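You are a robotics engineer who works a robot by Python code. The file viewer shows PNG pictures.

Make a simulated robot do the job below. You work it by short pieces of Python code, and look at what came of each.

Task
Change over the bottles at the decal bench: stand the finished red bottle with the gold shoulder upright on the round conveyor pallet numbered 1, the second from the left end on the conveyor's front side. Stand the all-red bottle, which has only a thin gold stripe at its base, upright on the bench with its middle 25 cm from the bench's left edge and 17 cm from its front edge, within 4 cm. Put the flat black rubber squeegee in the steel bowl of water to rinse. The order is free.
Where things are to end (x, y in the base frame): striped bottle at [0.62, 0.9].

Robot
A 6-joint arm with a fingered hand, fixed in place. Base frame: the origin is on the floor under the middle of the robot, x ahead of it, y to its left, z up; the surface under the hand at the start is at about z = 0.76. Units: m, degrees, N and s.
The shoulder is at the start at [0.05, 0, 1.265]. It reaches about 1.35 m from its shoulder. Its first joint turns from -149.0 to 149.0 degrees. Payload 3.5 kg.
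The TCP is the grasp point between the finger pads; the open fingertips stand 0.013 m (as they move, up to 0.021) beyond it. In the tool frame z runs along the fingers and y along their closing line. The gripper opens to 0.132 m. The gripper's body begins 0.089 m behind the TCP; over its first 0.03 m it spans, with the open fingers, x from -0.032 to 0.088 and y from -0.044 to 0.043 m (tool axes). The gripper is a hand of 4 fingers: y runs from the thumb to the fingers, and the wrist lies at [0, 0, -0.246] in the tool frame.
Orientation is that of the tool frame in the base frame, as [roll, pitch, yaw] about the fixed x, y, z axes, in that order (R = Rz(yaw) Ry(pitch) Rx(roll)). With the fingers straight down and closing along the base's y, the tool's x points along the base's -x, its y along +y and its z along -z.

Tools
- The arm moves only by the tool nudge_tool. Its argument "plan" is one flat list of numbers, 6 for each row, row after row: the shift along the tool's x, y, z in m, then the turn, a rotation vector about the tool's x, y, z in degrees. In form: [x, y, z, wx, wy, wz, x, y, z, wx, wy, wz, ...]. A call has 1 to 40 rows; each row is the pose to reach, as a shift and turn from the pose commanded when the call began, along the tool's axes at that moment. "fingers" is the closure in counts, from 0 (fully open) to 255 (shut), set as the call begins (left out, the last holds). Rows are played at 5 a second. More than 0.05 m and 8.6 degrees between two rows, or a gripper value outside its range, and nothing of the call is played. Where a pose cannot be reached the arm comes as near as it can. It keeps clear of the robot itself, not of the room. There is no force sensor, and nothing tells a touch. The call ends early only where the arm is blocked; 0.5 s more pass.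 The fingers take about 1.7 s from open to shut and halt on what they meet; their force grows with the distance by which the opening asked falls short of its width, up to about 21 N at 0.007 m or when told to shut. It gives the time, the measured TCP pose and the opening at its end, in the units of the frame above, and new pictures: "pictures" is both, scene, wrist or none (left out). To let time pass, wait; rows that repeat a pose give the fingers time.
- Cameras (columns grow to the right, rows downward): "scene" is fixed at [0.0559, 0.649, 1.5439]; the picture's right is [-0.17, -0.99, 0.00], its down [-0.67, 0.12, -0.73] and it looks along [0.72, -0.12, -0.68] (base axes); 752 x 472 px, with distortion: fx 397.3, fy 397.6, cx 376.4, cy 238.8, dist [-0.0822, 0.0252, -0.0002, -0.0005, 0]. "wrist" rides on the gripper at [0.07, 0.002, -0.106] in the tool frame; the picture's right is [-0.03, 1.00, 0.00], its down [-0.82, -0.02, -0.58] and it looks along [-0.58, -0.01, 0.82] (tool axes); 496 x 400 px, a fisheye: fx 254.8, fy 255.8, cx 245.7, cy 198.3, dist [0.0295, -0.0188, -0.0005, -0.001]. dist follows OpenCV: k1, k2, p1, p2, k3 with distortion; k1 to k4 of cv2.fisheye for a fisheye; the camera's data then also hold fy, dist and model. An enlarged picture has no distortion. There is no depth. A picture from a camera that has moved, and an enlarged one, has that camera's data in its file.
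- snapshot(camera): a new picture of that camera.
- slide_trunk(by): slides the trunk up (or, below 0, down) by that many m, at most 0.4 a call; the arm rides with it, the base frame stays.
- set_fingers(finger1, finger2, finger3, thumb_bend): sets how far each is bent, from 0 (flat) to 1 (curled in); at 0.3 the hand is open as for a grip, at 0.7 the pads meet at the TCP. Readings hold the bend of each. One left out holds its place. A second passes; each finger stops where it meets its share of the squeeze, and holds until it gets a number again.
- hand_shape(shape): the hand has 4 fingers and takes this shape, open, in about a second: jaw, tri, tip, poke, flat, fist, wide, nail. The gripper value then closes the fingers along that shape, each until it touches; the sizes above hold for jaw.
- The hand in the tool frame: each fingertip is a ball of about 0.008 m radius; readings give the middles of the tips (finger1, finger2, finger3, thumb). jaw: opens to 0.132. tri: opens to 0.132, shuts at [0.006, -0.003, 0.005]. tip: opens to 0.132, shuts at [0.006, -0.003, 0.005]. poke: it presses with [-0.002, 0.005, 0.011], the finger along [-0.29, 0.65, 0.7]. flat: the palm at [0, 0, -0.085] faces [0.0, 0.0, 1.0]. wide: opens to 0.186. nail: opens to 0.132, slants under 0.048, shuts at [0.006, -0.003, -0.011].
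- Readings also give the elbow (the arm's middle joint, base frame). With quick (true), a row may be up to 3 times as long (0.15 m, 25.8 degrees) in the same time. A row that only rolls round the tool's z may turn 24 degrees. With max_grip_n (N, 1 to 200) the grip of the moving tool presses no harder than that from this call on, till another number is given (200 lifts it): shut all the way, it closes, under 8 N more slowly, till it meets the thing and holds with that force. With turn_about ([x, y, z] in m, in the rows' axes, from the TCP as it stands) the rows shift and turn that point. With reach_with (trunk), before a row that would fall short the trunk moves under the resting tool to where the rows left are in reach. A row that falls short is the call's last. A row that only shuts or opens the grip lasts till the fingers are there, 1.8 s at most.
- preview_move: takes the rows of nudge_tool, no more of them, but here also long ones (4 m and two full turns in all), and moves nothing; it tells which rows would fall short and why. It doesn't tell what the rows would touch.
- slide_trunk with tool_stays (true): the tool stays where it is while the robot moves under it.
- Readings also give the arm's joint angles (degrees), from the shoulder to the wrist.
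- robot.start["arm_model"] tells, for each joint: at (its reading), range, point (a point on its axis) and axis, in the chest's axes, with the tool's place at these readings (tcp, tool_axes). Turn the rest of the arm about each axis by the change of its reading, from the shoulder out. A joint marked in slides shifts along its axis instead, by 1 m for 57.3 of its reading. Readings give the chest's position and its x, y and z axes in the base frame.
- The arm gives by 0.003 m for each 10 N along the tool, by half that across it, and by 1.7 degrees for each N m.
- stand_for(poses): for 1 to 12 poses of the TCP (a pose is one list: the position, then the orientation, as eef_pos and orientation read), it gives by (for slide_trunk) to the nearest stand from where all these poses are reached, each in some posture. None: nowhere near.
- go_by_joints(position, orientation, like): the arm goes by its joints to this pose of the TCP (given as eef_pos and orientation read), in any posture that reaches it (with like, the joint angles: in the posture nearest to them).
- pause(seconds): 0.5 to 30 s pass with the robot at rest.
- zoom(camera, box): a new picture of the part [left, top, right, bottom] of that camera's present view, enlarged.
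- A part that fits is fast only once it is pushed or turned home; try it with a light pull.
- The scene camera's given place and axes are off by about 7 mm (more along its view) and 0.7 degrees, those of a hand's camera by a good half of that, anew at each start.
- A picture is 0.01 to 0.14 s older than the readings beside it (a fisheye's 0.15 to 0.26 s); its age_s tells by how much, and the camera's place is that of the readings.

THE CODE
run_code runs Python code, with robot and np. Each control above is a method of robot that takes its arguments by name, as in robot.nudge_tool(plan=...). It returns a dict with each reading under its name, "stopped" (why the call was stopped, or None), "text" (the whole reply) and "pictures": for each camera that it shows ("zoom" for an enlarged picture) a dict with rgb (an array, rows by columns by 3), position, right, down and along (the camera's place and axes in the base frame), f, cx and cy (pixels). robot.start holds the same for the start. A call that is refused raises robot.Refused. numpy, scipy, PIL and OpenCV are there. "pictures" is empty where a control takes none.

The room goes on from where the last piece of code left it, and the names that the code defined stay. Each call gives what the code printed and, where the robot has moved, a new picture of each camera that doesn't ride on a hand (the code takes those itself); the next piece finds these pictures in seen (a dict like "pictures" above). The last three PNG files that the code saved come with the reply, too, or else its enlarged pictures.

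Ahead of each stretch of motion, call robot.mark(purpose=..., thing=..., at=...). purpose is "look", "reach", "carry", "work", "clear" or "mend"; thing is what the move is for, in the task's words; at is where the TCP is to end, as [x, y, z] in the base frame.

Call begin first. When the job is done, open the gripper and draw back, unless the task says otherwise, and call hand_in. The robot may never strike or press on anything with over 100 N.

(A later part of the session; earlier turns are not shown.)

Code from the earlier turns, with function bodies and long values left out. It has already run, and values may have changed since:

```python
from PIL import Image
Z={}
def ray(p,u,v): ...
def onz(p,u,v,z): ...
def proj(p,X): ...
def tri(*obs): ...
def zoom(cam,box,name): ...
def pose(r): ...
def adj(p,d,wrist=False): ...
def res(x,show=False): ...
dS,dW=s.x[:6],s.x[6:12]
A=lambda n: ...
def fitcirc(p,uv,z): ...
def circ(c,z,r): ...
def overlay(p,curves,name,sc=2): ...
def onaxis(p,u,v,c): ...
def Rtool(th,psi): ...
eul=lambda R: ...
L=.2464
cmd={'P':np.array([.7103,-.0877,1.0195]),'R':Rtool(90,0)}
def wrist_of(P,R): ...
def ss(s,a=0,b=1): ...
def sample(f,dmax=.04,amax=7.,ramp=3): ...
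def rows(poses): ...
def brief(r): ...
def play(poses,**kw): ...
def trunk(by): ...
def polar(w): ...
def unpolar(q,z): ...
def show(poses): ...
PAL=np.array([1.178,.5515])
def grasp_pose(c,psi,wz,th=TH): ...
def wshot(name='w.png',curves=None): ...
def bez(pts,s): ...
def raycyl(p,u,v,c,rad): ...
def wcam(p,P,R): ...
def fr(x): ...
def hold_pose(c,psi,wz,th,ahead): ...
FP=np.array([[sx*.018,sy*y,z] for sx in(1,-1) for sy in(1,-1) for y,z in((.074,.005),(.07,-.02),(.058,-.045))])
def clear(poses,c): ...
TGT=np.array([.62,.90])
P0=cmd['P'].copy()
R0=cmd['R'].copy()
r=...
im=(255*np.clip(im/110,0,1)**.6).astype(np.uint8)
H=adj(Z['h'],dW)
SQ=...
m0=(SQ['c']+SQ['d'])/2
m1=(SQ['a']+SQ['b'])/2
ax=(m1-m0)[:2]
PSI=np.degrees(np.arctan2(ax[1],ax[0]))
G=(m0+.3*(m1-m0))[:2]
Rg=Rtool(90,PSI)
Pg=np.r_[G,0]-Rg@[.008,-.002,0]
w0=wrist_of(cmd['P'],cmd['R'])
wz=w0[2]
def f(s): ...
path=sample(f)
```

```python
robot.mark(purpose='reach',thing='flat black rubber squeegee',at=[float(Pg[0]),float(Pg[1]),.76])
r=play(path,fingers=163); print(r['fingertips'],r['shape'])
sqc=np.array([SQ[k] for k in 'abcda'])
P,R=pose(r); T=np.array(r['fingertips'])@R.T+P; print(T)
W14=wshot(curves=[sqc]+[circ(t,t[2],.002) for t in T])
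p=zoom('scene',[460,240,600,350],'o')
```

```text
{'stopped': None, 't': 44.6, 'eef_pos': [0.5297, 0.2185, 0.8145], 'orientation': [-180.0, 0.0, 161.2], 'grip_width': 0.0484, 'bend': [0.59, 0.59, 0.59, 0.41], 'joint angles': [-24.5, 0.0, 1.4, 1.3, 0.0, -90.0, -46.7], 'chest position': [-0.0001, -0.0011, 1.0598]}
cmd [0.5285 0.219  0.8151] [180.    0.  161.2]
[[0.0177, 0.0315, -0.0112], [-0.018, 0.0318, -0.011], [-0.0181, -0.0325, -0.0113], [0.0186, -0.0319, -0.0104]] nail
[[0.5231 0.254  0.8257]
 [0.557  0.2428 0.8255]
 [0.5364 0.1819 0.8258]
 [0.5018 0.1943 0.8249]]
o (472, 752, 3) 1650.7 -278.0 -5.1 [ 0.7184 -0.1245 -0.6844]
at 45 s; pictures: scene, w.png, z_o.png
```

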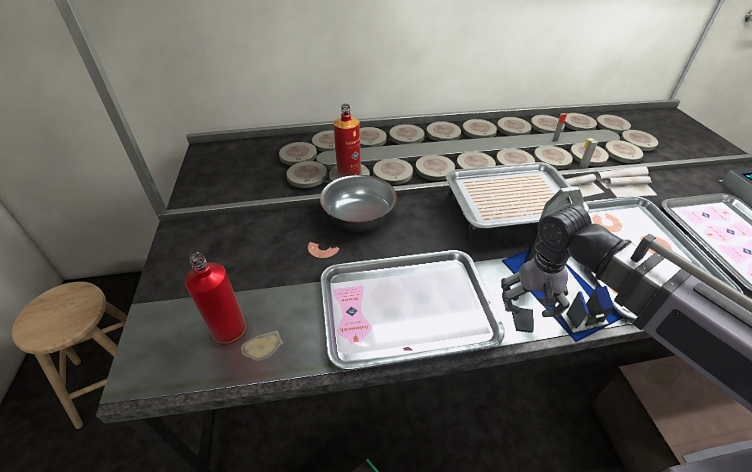

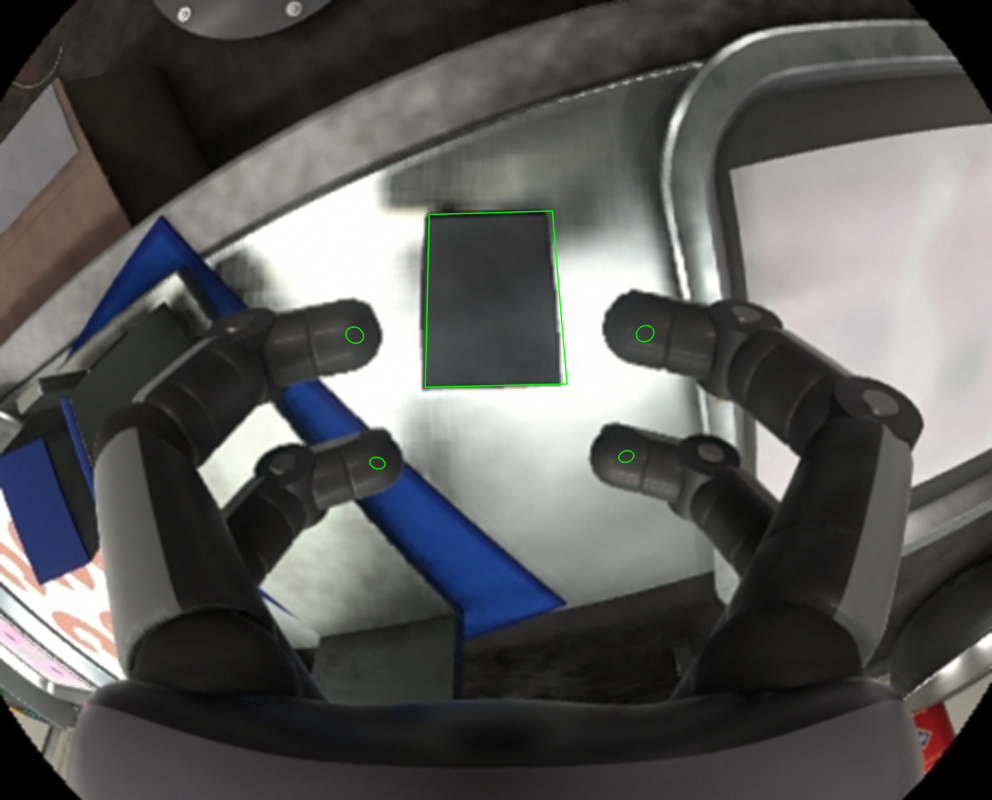

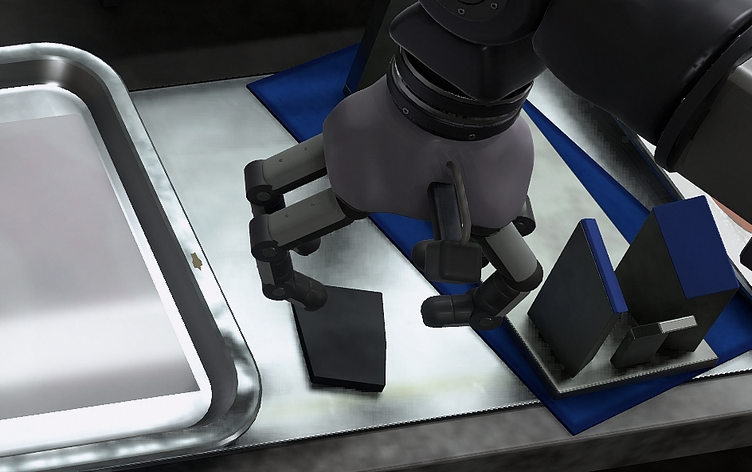

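```python
p=zoom('wrist',[140,85,360,265],'q')
Q=adj(p,dW)
Image.fromarray((255*(p['rgb']/255.)**.7).astype(np.uint8)).resize((992,992),Image.BICUBIC).save('z_q.png')
print(proj(Q,T)*2+.5, proj(Q,sqc[:4])*2+.5, Q['position'])
rS=r
```

```text
q (496, 496, 3) 504.7 236.7 303.8 [ 0.5418 -0.1991 -0.8166]
[[785.6598 476.9774]
 [745.1531 726.5462]
 [240.5291 739.3527]
 [192.7188 480.6574]] [[621.7513 580.1127]
 [339.2427 586.7947]
 [341.9635 228.981 ]
 [597.3408 221.5039]] [0.464  0.2405 0.9214]
at 45 s; pictures: z_q.png
```

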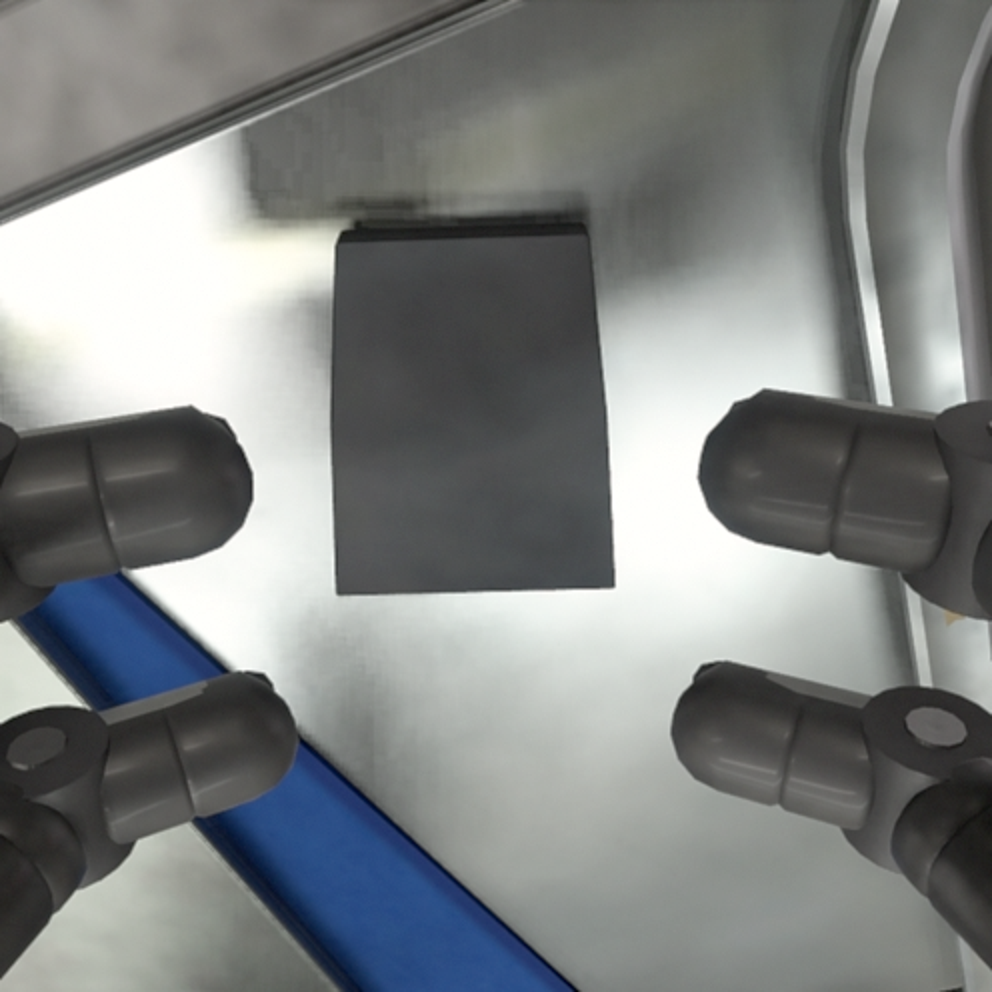

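```python
P,R=pose(rS)
tl=lambda u,v,z: R.T@(onz(Q,u/2-.25,v/2-.25,z)-P)
tp=np.array([tl(253,483,.8255),tl(698,470,.8255),tl(299,738,.8255),tl(671,727,.8255)])
cs=np.array([tl(336,246,.7675),tl(588,235,.7675),tl(337,595,.7625),tl(614,587,.7625)])
print(tp,cs)
dy=cs[:,1].mean()-tp[:,1].mean(); dx=(cs[:2,0].mean()-.0052)-tp[:2,0].mean(); print(dx,dy)
assert abs(dy)<.004 and abs(dx)<.008
r=play([(cmd['P']+cmd['R']@[dx,dy,0],cmd['R'])])
r=trunk(.7595-cmd['P'][2]); print(r['fingertips'])
p=zoom('wrist',[140,85,360,265],'q2')
Image.fromarray((255*(p['rgb']/255.)**.7).astype(np.uint8)).resize((992,992),Image.BICUBIC).save('z_q2.png')
p=zoom('scene',[480,270,580,345],'o')
```

```text
[[ 0.0185 -0.0253 -0.011 ]
 [ 0.0187  0.0221 -0.011 ]
 [-0.0184 -0.0251 -0.011 ]
 [-0.0178  0.0224 -0.011 ]] [[ 0.027  -0.0219  0.047 ]
 [ 0.0275  0.0155  0.047 ]
 [-0.0394 -0.0294  0.052 ]
 [-0.039   0.0235  0.052 ]]
0.003481729190615585 -0.0016010193487322934
{'stopped': None, 't': 45.4, 'eef_pos': [0.5249, 0.2184, 0.8149], 'orientation': [-180.0, 0.0, 161.2], 'grip_width': 0.0484, 'bend': [0.59, 0.59, 0.59, 0.41], 'joint angles': [-24.7, 0.0, 1.3, 1.2, 0.0, -90.0, -46.6], 'chest position': [-0.0001, -0.0011, 1.0598]}
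cmd [0.5246 0.2186 0.8151] [180.    0.  161.2]
{'stopped': None, 't': 46.6, 'eef_pos': [0.5244, 0.2178, 0.7583], 'orientation': [179.9, 0.0, 161.2], 'grip_width': 0.0482, 'bend': [0.6, 0.59, 0.59, 0.41], 'joint angles': [-24.6, 0.0, 1.2, 1.2, 0.0, -90.0, -46.6], 'chest position': [0.0001, -0.001, 1.0052]}
cmd [0.5246 0.2186 0.7595]
[[0.0177, 0.0314, -0.0111], [-0.018, 0.0318, -0.011], [-0.0181, -0.0325, -0.0113], [0.0186, -0.0319, -0.0104]]
q2 (496, 496, 3) 504.7 236.7 303.8 [ 0.5416 -0.199  -0.8168]
o (472, 752, 3) 2412.8 -576.0 -190.5 [ 0.7184 -0.1245 -0.6844]
at 47 s; pictures: scene, z_q2.png, z_o.png
```

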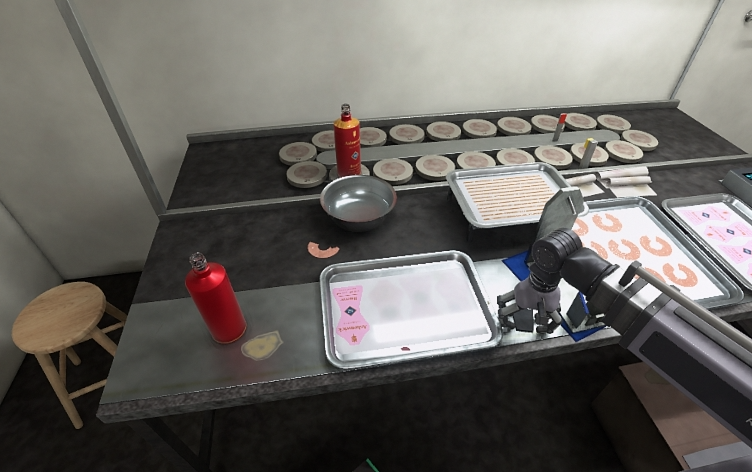

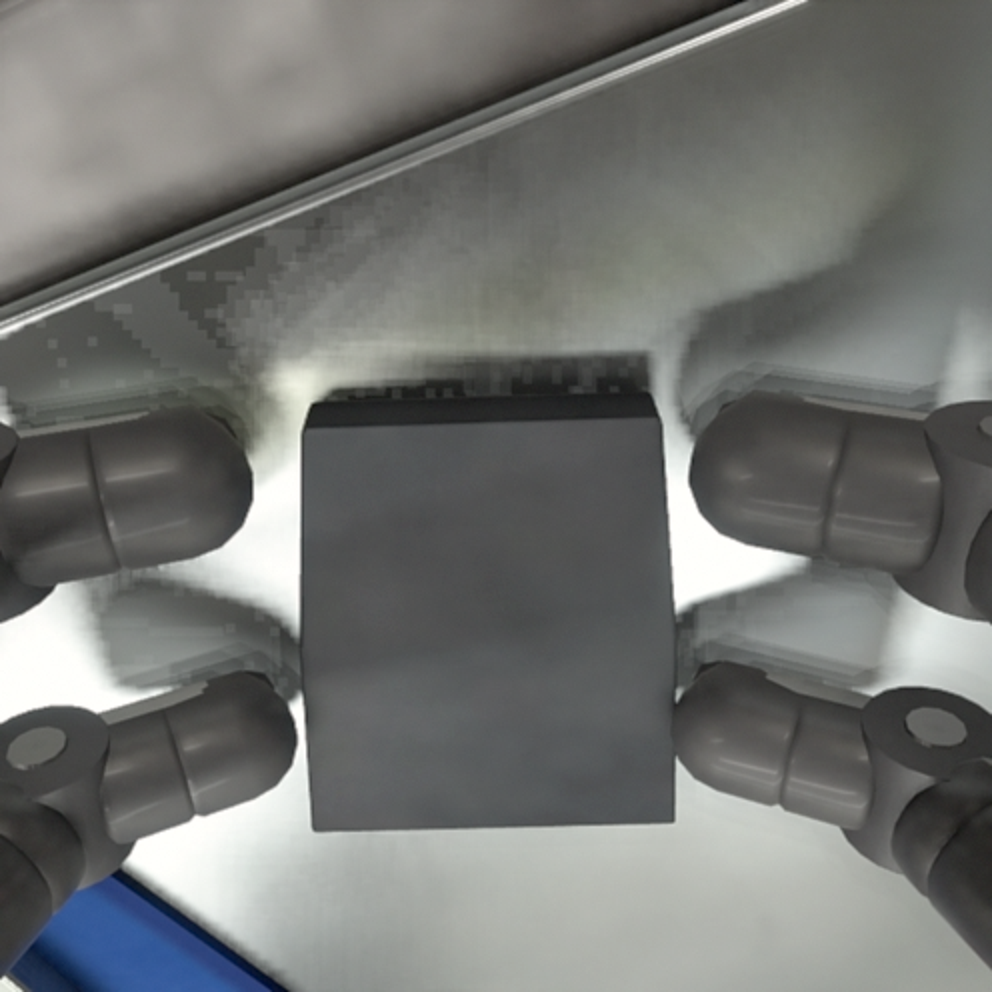

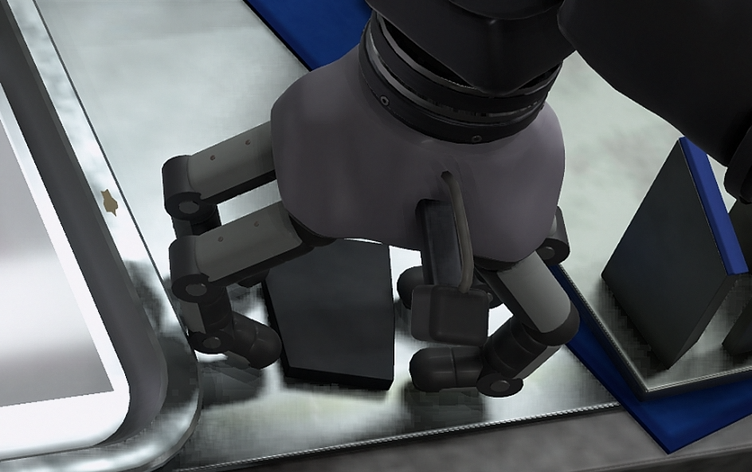

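```python
print('tray mark moved',onz(A('o'),110,201,.781)-onz(A('d'),117,198,.781))
Q2=adj(Z['q2'],dW); P2,R2=pose(r)
def tl2(u,v,zt):
    o,d=ray(Q2,u/2-.25,v/2-.25); o=R2.T@(o-P2); d=R2.T@d; return o+d*(zt-o[2])/d[2]
for zt in (-.012,-.010,-.008,-.006,-.004,-.002):
    print(zt,'top w',np.linalg.norm(tl2(303,431,zt)-tl2(661,420,zt)),'bot w',np.linalg.norm(tl2(313,403,zt)-tl2(650,393,zt)),'thin',np.linalg.norm(tl2(313,832,zt)-tl2(675,822,zt)),tl2(303,431,zt)[0],tl2(313,403,zt)[0],tl2(313,832,zt)[0])
for a,b in(((336,246),(303,431)),((588,235),(661,420)),((337,595),(313,832)),((614,587),(675,822))):
    print(tri((Q,a[0]/2-.25,a[1]/2-.25),(Q2,b[0]/2-.25,b[1]/2-.25)))
print(tl2(253,483,-.011),tl2(690,470,-.011),tl2(298,738,-.011),tl2(672,727,-.011))
```

```text
tray mark moved [-0.0009  0.0032  0.    ]
-0.012 top w 0.03729959751181607 bot w 0.03452002447335903 thin 0.0502608670313986 0.023107532429694835 0.02620075406877754 -0.0376311107513302
-0.01 top w 0.03807034566011172 bot w 0.035233336324339025 thin 0.051299443122840675 0.022171459349860742 0.025328598430675517 -0.03982226967349638
-0.008 top w 0.03884109380840738 bot w 0.035946648175319014 thin 0.05233801921428275 0.02123538627002665 0.024456442792573488 -0.042013428595662566
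-0.006 top w 0.03961184195670303 bot w 0.036659960026298996 thin 0.05337659530572482 0.020299313190192562 0.023584287154471473 -0.04420458751782873
-0.004 top w 0.04038259010499868 bot w 0.037373271877278985 thin 0.0544151713971669 0.019363240110358476 0.02271213151636945 -0.0463957464399949
-0.002 top w 0.041153338253294335 bot w 0.03808658372825898 thin 0.05545374748860898 0.018427167030524383 0.02183997587826742 -0.04858690536216108
(array([0.4963, 0.2068, 0.7702]), [0.0003, 0.0003])
(array([0.5076, 0.242 , 0.7713]), [0.0001, 0.0001])
(array([0.5545, 0.1796, 0.7674]), [0.0004, 0.0004])
(array([0.5712, 0.2284, 0.7669]), [0.0001, 0.0001])
[ 0.0166 -0.0262 -0.011 ] [ 0.0168  0.0213 -0.011 ] [-0.0209 -0.0261 -0.011 ] [-0.0204  0.0225 -0.011 ]
at 47 s; pictures: none, as the robot has not moved
```

```python
r=play([(cmd['P'],cmd['R'])],fingers=255,max_grip_n=5); print(r['fingertips'])
p=zoom('wrist',[140,85,360,265],'q3')
Image.fromarray((255*(p['rgb']/255.)**.7).astype(np.uint8)).resize((992,992),Image.BICUBIC).save('z_q3.png')
for z in (.78,.79,.80,.81): print(z,'water',fitcirc(A('m'),[(228,305),(240,275),(300,229),(385,213),(470,228),(520,262),(540,302)],z))
for z in (.824,.828,.832): print(z,'rim in',fitcirc(A('m'),[(198,258),(230,195),(300,155),(380,141),(480,157),(565,250),(470,355),(380,368),(290,354)],z))
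```

```text
{'stopped': None, 't': 47.8, 'eef_pos': [0.5245, 0.2183, 0.7584], 'orientation': [-180.0, 0.1, 161.2], 'grip_width': 0.0396, 'bend': [0.65, 0.61, 0.61, 0.48], 'joint angles': [-24.7, 0.0, 1.3, 1.2, 0.0, -90.0, -46.5], 'chest position': [-0.0, -0.0009, 1.0053]}
cmd [0.5246 0.2186 0.7595] [180.    0.  161.2]
[[0.0178, 0.0251, -0.0112], [-0.018, 0.0289, -0.0108], [-0.0179, -0.0293, -0.0101], [0.0182, -0.0265, -0.0111]]
q3 (496, 496, 3) 504.7 236.7 303.8 [ 0.541  -0.2002 -0.8169]
0.78 water (array([0.9834, 0.5456, 0.0903]), np.float64(0.0005605864094122837))
0.79 water (array([0.9713, 0.547 , 0.0891]), np.float64(0.0005532181972500855))
0.8 water (array([0.9591, 0.5483, 0.0879]), np.float64(0.000545849985134933))
0.81 water (array([0.947 , 0.5497, 0.0867]), np.float64(0.0005384817730134245))
0.824 rim in (array([0.9821, 0.5449, 0.1034]), np.float64(0.001367998684529026))
0.828 rim in (array([0.977 , 0.5454, 0.1028]), np.float64(0.001360364948513909))
0.832 rim in (array([0.9718, 0.546 , 0.1022]), np.float64(0.00135273121268345))
at 48 s; pictures: scene, z_q3.png
```

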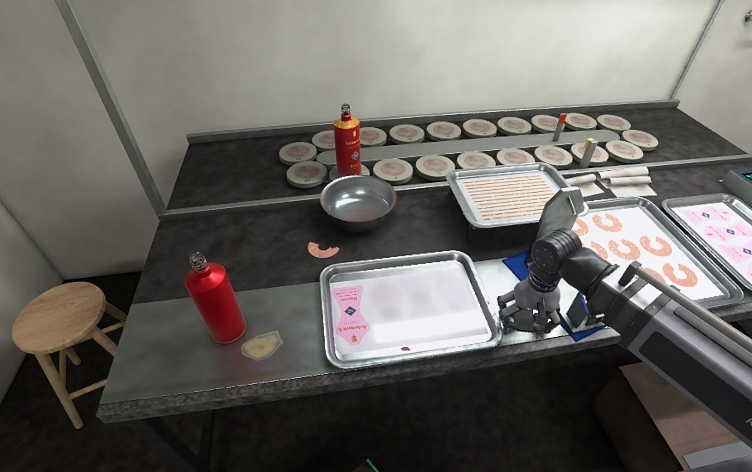

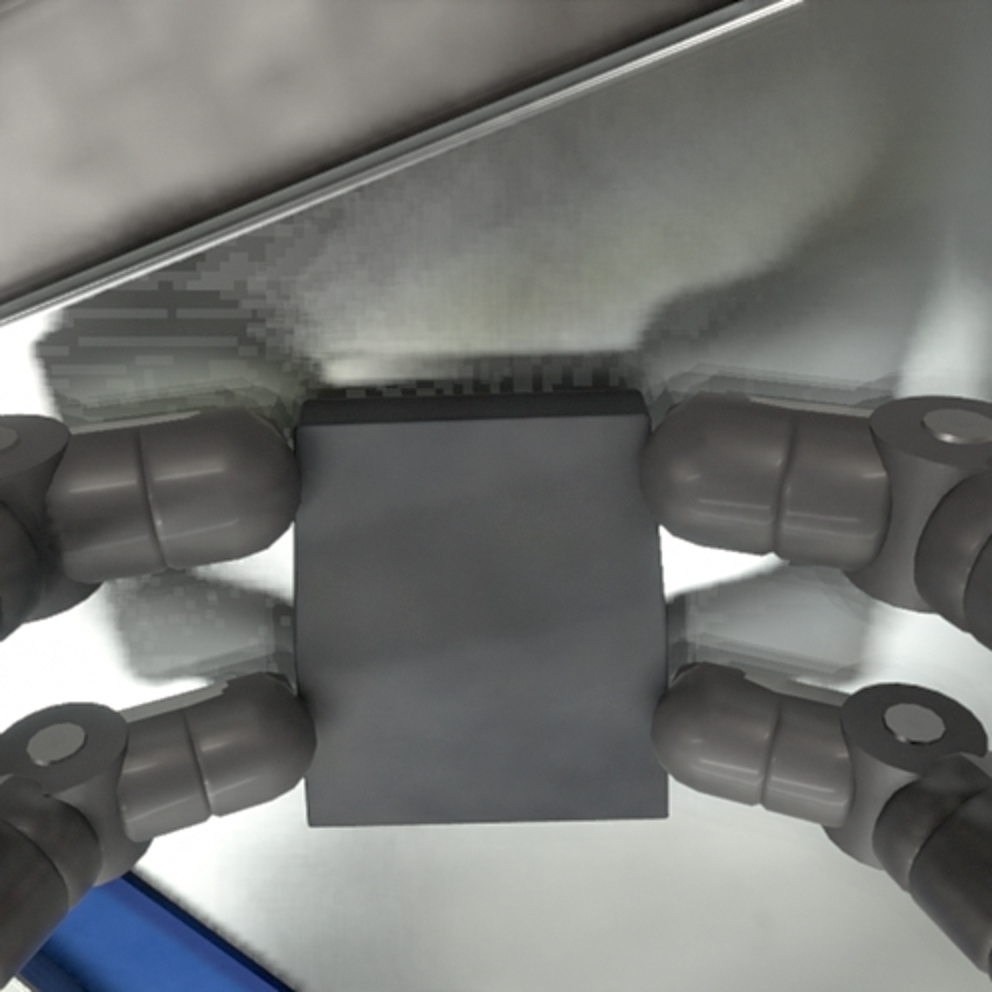

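```python
BOWL=np.array([.978,.546])
robot.mark(purpose='carry',thing='flat black rubber squeegee',at=[.975,.546,.785])
r=trunk(.105); print(r['fingertips'])
W15=wshot()
p=zoom('scene',[470,230,620,345],'o')
wz=wrist_of(cmd['P'],cmd['R'])[2]; P0=cmd['P'].copy()
f=lambda s: (np.r_[bez([P0[:2],[.66,.42],BOWL-[.008,0]],s),P0[2]],Rtool(90,PSI+(0-PSI)*s))
path=sample(f,ramp=4); show(path); print(robot.preview_move(plan=rows(path))['text'])
```

```text
{'stopped': None, 't': 49.5, 'eef_pos': [0.5253, 0.2175, 0.865], 'orientation': [-180.0, 0.0, 161.2], 'grip_width': 0.0385, 'bend': [0.65, 0.61, 0.61, 0.48], 'joint angles': [-24.7, 0.0, 1.3, 1.2, 0.0, -90.0, -46.6], 'chest position': [0.001, 0.0005, 1.1101]}
cmd [0.5246 0.2186 0.8645]
[[0.0183, 0.0242, -0.0117], [-0.018, 0.0289, -0.0108], [-0.0179, -0.0293, -0.0101], [0.0182, -0.0265, -0.0111]]
o (472, 752, 3) 1575.2 -310.8 35.5 [ 0.7184 -0.1245 -0.6844]
[0.5295 0.2257 0.8645] r 0.530 a 25.2 wz 1.1109
[0.5395 0.2398 0.8645] r 0.545 a 26.1 wz 1.1109
[0.5552 0.2603 0.8645] r 0.568 a 27.3 wz 1.1109
[0.5774 0.2868 0.8645] r 0.600 a 28.5 wz 1.1109
[0.6039 0.3152 0.8645] r 0.637 a 29.6 wz 1.1109
[0.6318 0.3422 0.8645] r 0.675 a 30.5 wz 1.1109
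[0.661  0.3678 0.8645] r 0.713 a 31.0 wz 1.1109
[0.6914 0.392  0.8645] r 0.752 a 31.4 wz 1.1109
[0.7228 0.4148 0.8645] r 0.790 a 31.7 wz 1.1109
[0.755  0.4364 0.8645] r 0.829 a 31.8 wz 1.1109
[0.7881 0.4568 0.8645] r 0.868 a 31.8 wz 1.1109
[0.8218 0.476  0.8645] r 0.907 a 31.7 wz 1.1109
[0.8561 0.4942 0.8645] r 0.946 a 31.5 wz 1.1109
[0.891  0.5113 0.8645] r 0.984 a 31.3 wz 1.1109
[0.9224 0.5257 0.8645] r 1.019 a 31.1 wz 1.1109
[0.9461 0.5361 0.8645] r 1.044 a 30.9 wz 1.1109
[0.962  0.5427 0.8645] r 1.061 a 30.8 wz 1.1109
[0.97   0.546  0.8645] r 1.070 a 30.7 wz 1.1109
every row is in reach
fingertips at the last pose, as now bent (base frame): [[0.953, 0.57, 0.874], [0.989, 0.575, 0.874], [0.989, 0.517, 0.875], [0.953, 0.52, 0.875]]
at 50 s; pictures: scene, w.png, z_o.png
```

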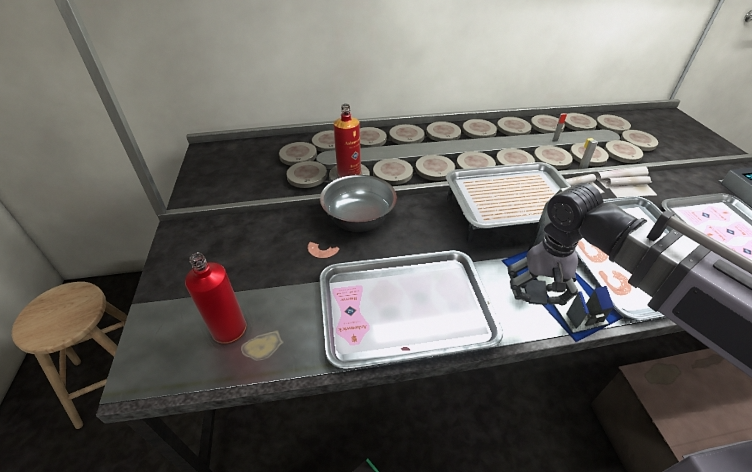

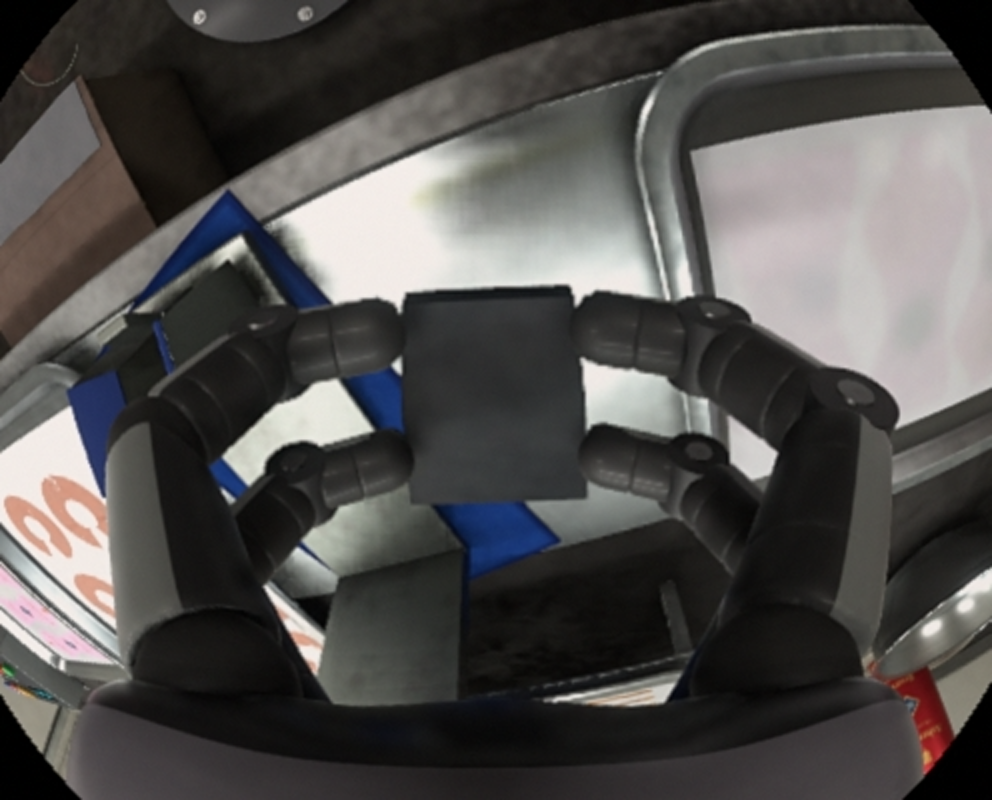

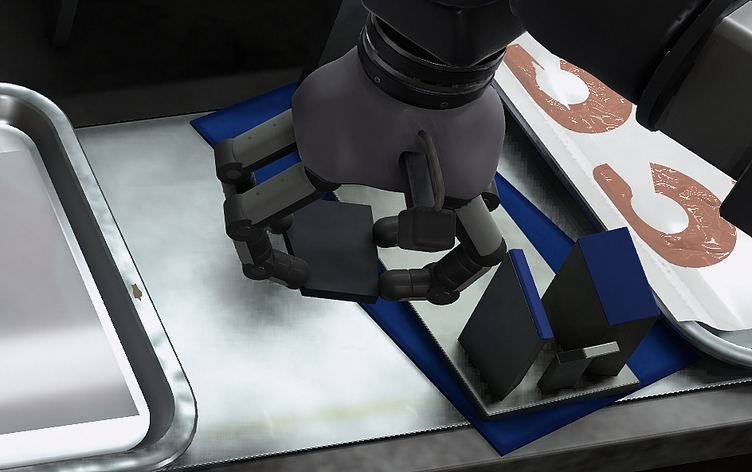

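```python
r=play(path); print(r['fingertips'])
W16=wshot(curves=[circ(BOWL,.827,.112),circ(BOWL,.785,.09)])
p=zoom('scene',[290,90,440,250],'o')
```

```text
{'stopped': None, 't': 53.7, 'eef_pos': [0.9707, 0.5467, 0.8639], 'orientation': [-179.9, 0.0, -179.9], 'grip_width': 0.0383, 'bend': [0.65, 0.62, 0.61, 0.48], 'joint angles': [-30.7, 0.0, 16.9, 16.9, 0.0, -90.0, -59.4], 'chest position': [0.0011, 0.0005, 1.1101]}
cmd [0.97   0.546  0.8645] [180.   0. 180.]
[[0.0183, 0.0242, -0.0117], [-0.018, 0.0289, -0.0108], [-0.0179, -0.0293, -0.0101], [0.0182, -0.0265, -0.0111]]
o (472, 752, 3) 1156.2 409.4 438.8 [ 0.7184 -0.1245 -0.6844]
at 54 s; pictures: scene, w.png, z_o.png
```

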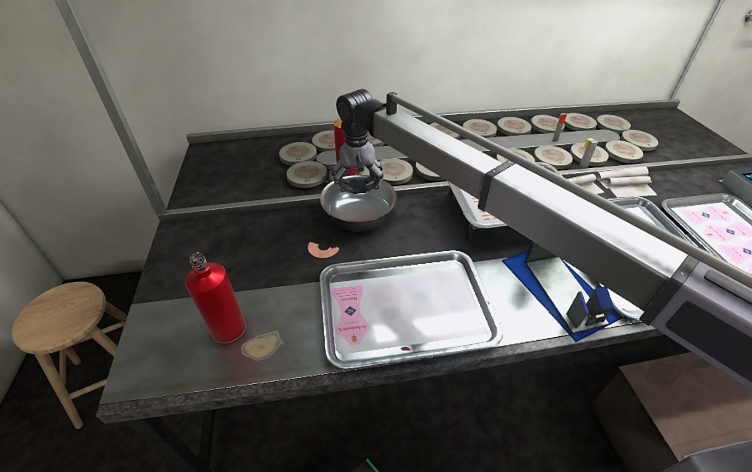

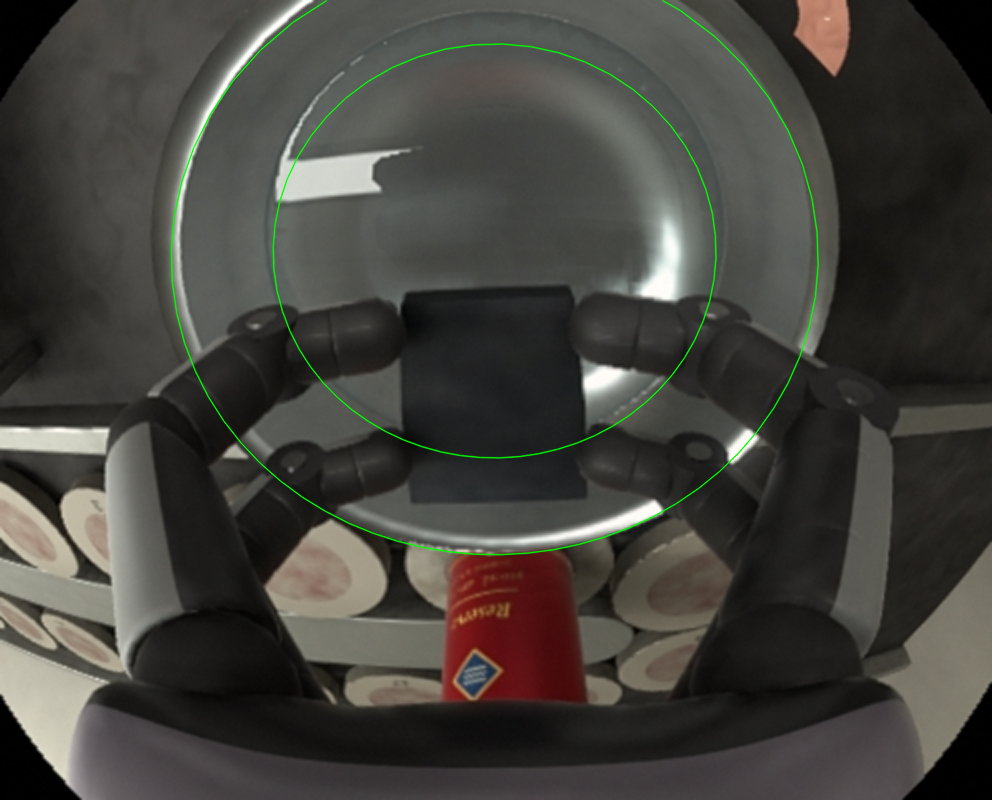

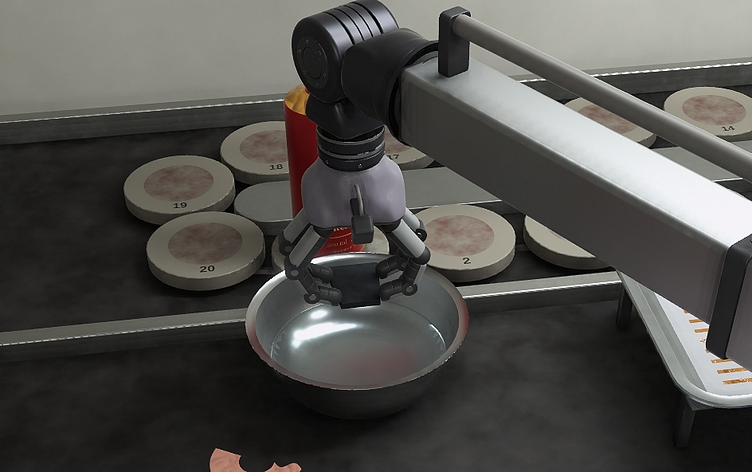

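```python
Wc=adj(W16,dW)
for z in (.83,.835,.84,.845):
    print(z,fitcirc(Wc,np.array([(151,230),(839,240),(490,553),(186,100),(795,90),(400,543),(620,532)])/2,z)[0],fitcirc(A('m'),[(181,258),(215,190),(300,143),(380,130),(480,146),(560,195),(581,252),(550,317),(470,365),(380,378),(290,366),(210,320)],z)[0])
for z in (.79,.795,.80): print(z,fitcirc(Wc,np.array([(266,225),(726,230),(490,12),(320,90),(650,75),(630,405)])/2,z)[0])
```

```text
0.83 [0.971  0.5466 0.1158] [0.9761 0.546  0.1116]
0.835 [0.9685 0.5466 0.1116] [0.9697 0.5467 0.1108]
0.84 [0.966  0.5466 0.1075] [0.9632 0.5474 0.11  ]
0.845 [0.9635 0.5466 0.1034] [0.9568 0.5482 0.1093]
0.79 [0.9679 0.547  0.0895]
0.795 [0.966 0.547 0.087]
0.8 [0.9642 0.547  0.0846]
at 54 s; pictures: none, as the robot has not moved
```

```python
r=trunk(.783-cmd['P'][2])
robot.mark(purpose='clear',thing='flat black rubber squeegee',at=[.97,.546,.92])
r=play([(cmd['P'],cmd['R'])],fingers=138); print(r['fingertips'])
W17=wshot()
p=zoom('scene',[300,130,420,245],'o')
```

```text
{'stopped': None, 't': 55.2, 'eef_pos': [0.9703, 0.5456, 0.7821], 'orientation': [-179.9, 0.0, -179.9], 'grip_width': 0.0383, 'bend': [0.65, 0.62, 0.61, 0.48], 'joint angles': [-30.7, 0.0, 16.9, 16.9, 0.0, -90.0, -59.4], 'chest position': [0.0004, -0.0004, 1.0287]}
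cmd [0.97  0.546 0.783]
{'stopped': None, 't': 56.6, 'eef_pos': [0.9704, 0.5457, 0.7821], 'orientation': [-179.9, 0.0, -179.9], 'grip_width': 0.0602, 'bend': [0.53, 0.53, 0.53, 0.4], 'joint angles': [-30.7, 0.0, 16.9, 16.9, 0.0, -90.0, -59.4], 'chest position': [0.0004, -0.0004, 1.0287]}
cmd [0.97  0.546 0.783] [180.   0. 180.]
[[0.0179, 0.0382, -0.0032], [-0.0175, 0.0372, -0.0017], [-0.0175, -0.0383, -0.0035], [0.0176, -0.0382, -0.0019]]
o (472, 752, 3) 1617.5 443.5 446.2 [ 0.7184 -0.1245 -0.6844]
at 57 s; pictures: scene, w.png, z_o.png
```

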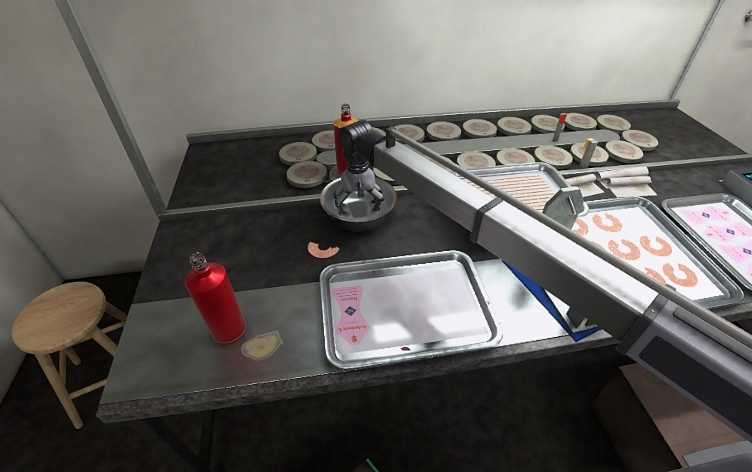

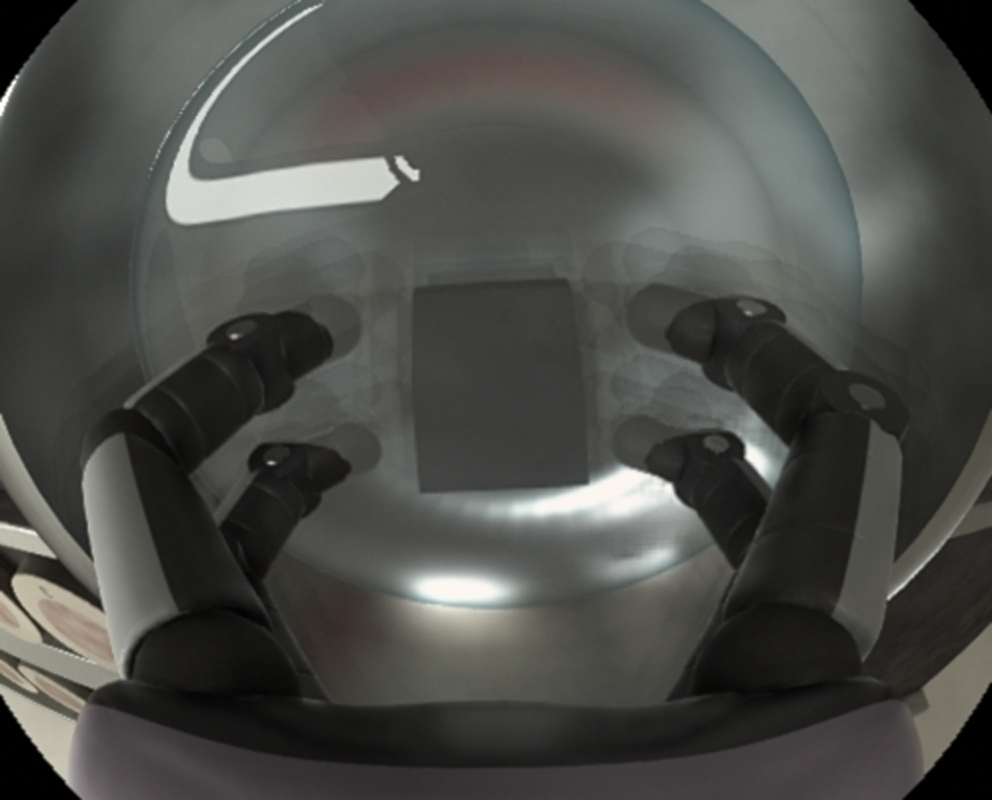

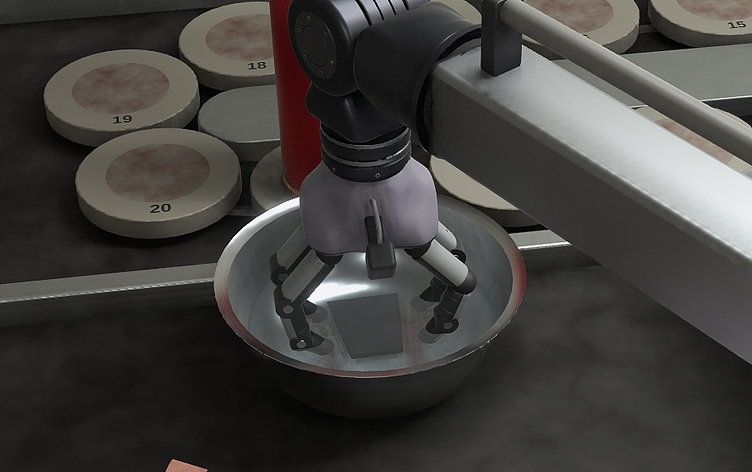

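```python
robot.mark(purpose='clear',thing='flat black rubber squeegee',at=[.80,.445,.953])
r=trunk(.17)
P0=cmd['P'].copy(); R0=cmd['R'].copy()
path=sample(lambda s:(P0+s*np.array([-.17,-.101,0]),R0))
r=play(path,fingers=0,max_grip_n=200)
W18=wshot()
p=zoom('scene',[280,90,440,245],'o')
overlay(A('o'),[circ(PAL,.778,.039),circ(PAL,1.017,.013)],'z_o.png')
p=zoom('scene',[130,230,330,380],'p')
overlay(A('p'),[circ(TGT,.761,.039),circ(TGT,1.0,.013)],'z_p.png',1)
```

```text
{'stopped': None, 't': 58.9, 'eef_pos': [0.9701, 0.5458, 0.9536], 'orientation': [-179.9, 0.0, -179.9], 'grip_width': 0.0602, 'bend': [0.53, 0.53, 0.53, 0.4], 'joint angles': [-30.7, 0.0, 16.9, 16.9, 0.0, -90.0, -59.4], 'chest position': [0.0006, 0.0005, 1.1997]}
cmd [0.97  0.546 0.953]
{'stopped': None, 't': 61.0, 'eef_pos': [0.8013, 0.446, 0.9533], 'orientation': [-179.9, 0.1, -179.9], 'grip_width': 0.1319, 'bend': [0.3, 0.3, 0.3, 0.3], 'joint angles': [-30.7, 0.0, 11.3, 11.2, 0.0, -89.9, -59.4], 'chest position': [0.0007, 0.0006, 1.1993]}
cmd [0.8   0.445 0.953] [180.   0. 180.]
o (472, 752, 3) 1191.8 425.9 452.9 [ 0.7184 -0.1245 -0.6844]
p (472, 752, 3) 1204.4 834.0 27.1 [ 0.7184 -0.1245 -0.6844]
at 61 s; pictures: scene, w.png, z_o.png, z_p.png
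```

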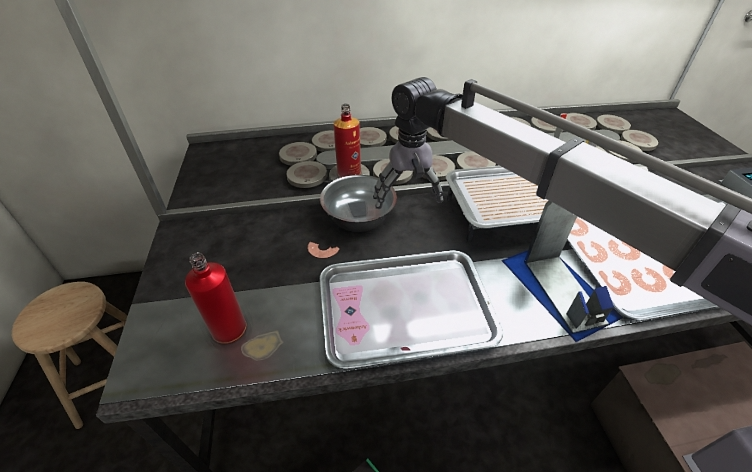

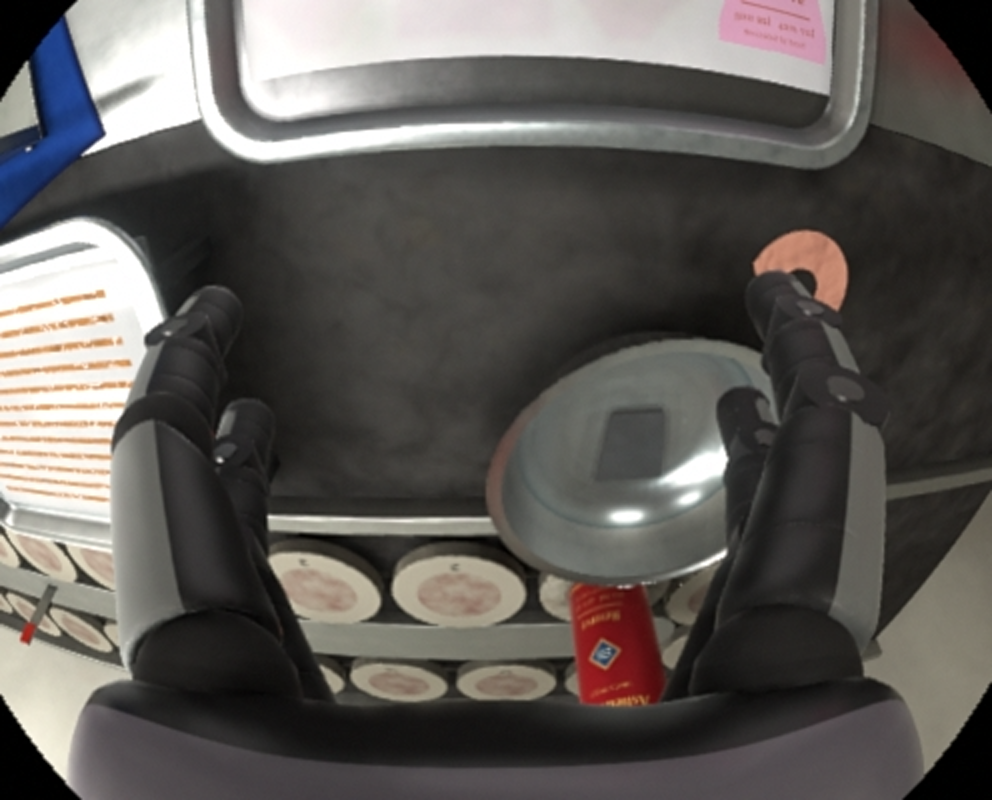

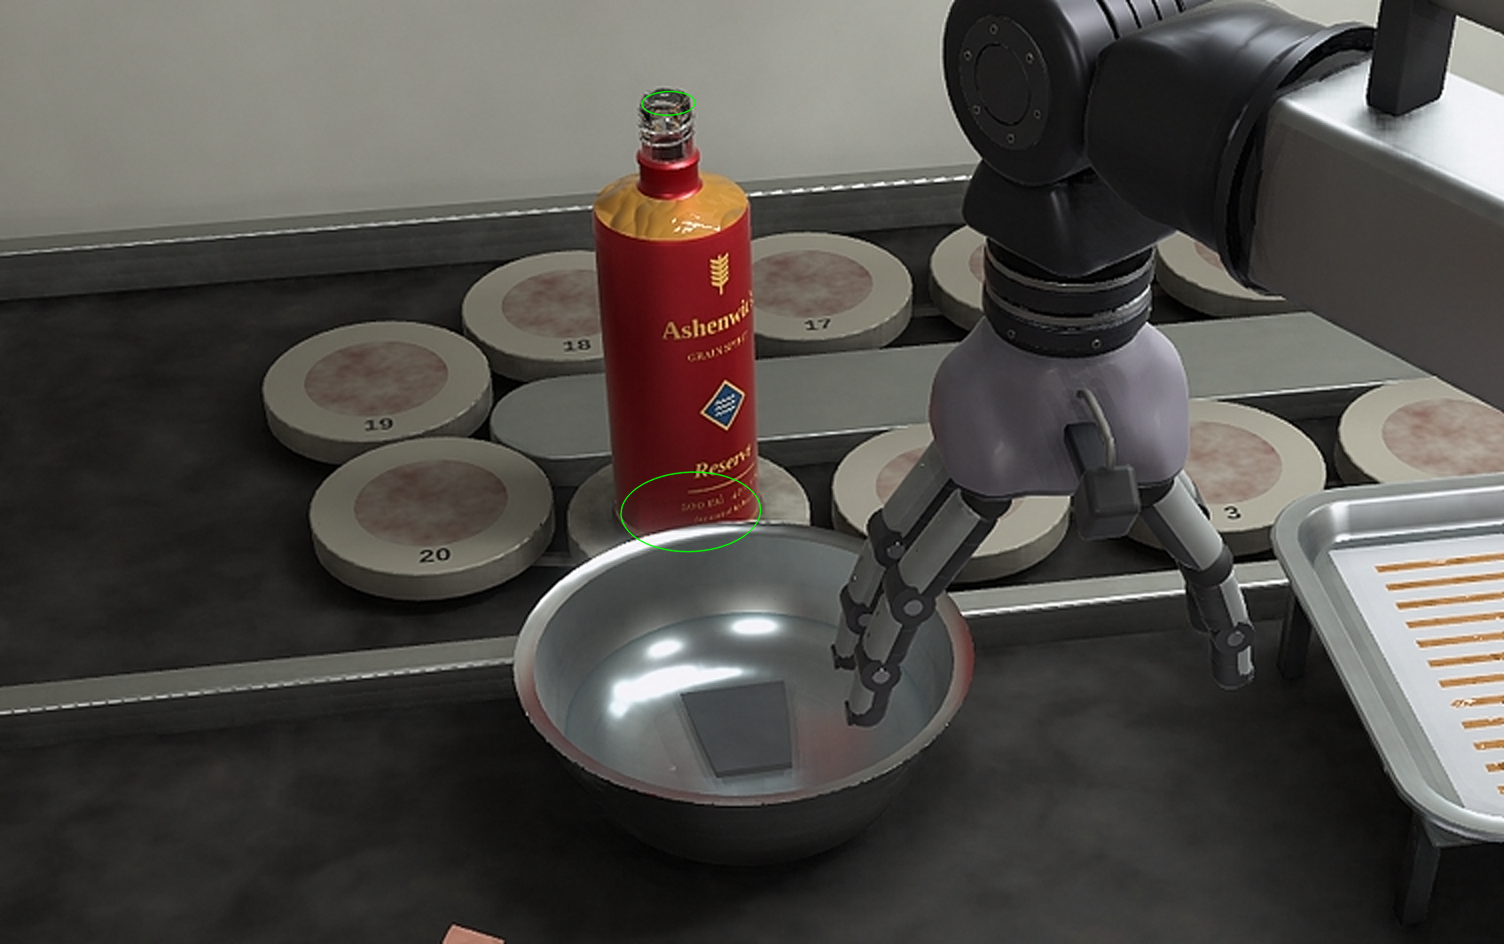

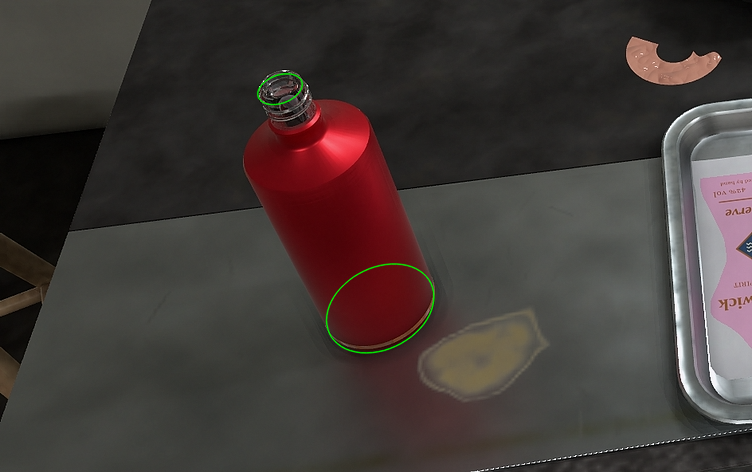

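Request:
hand_in()

```text
Handed in.
```

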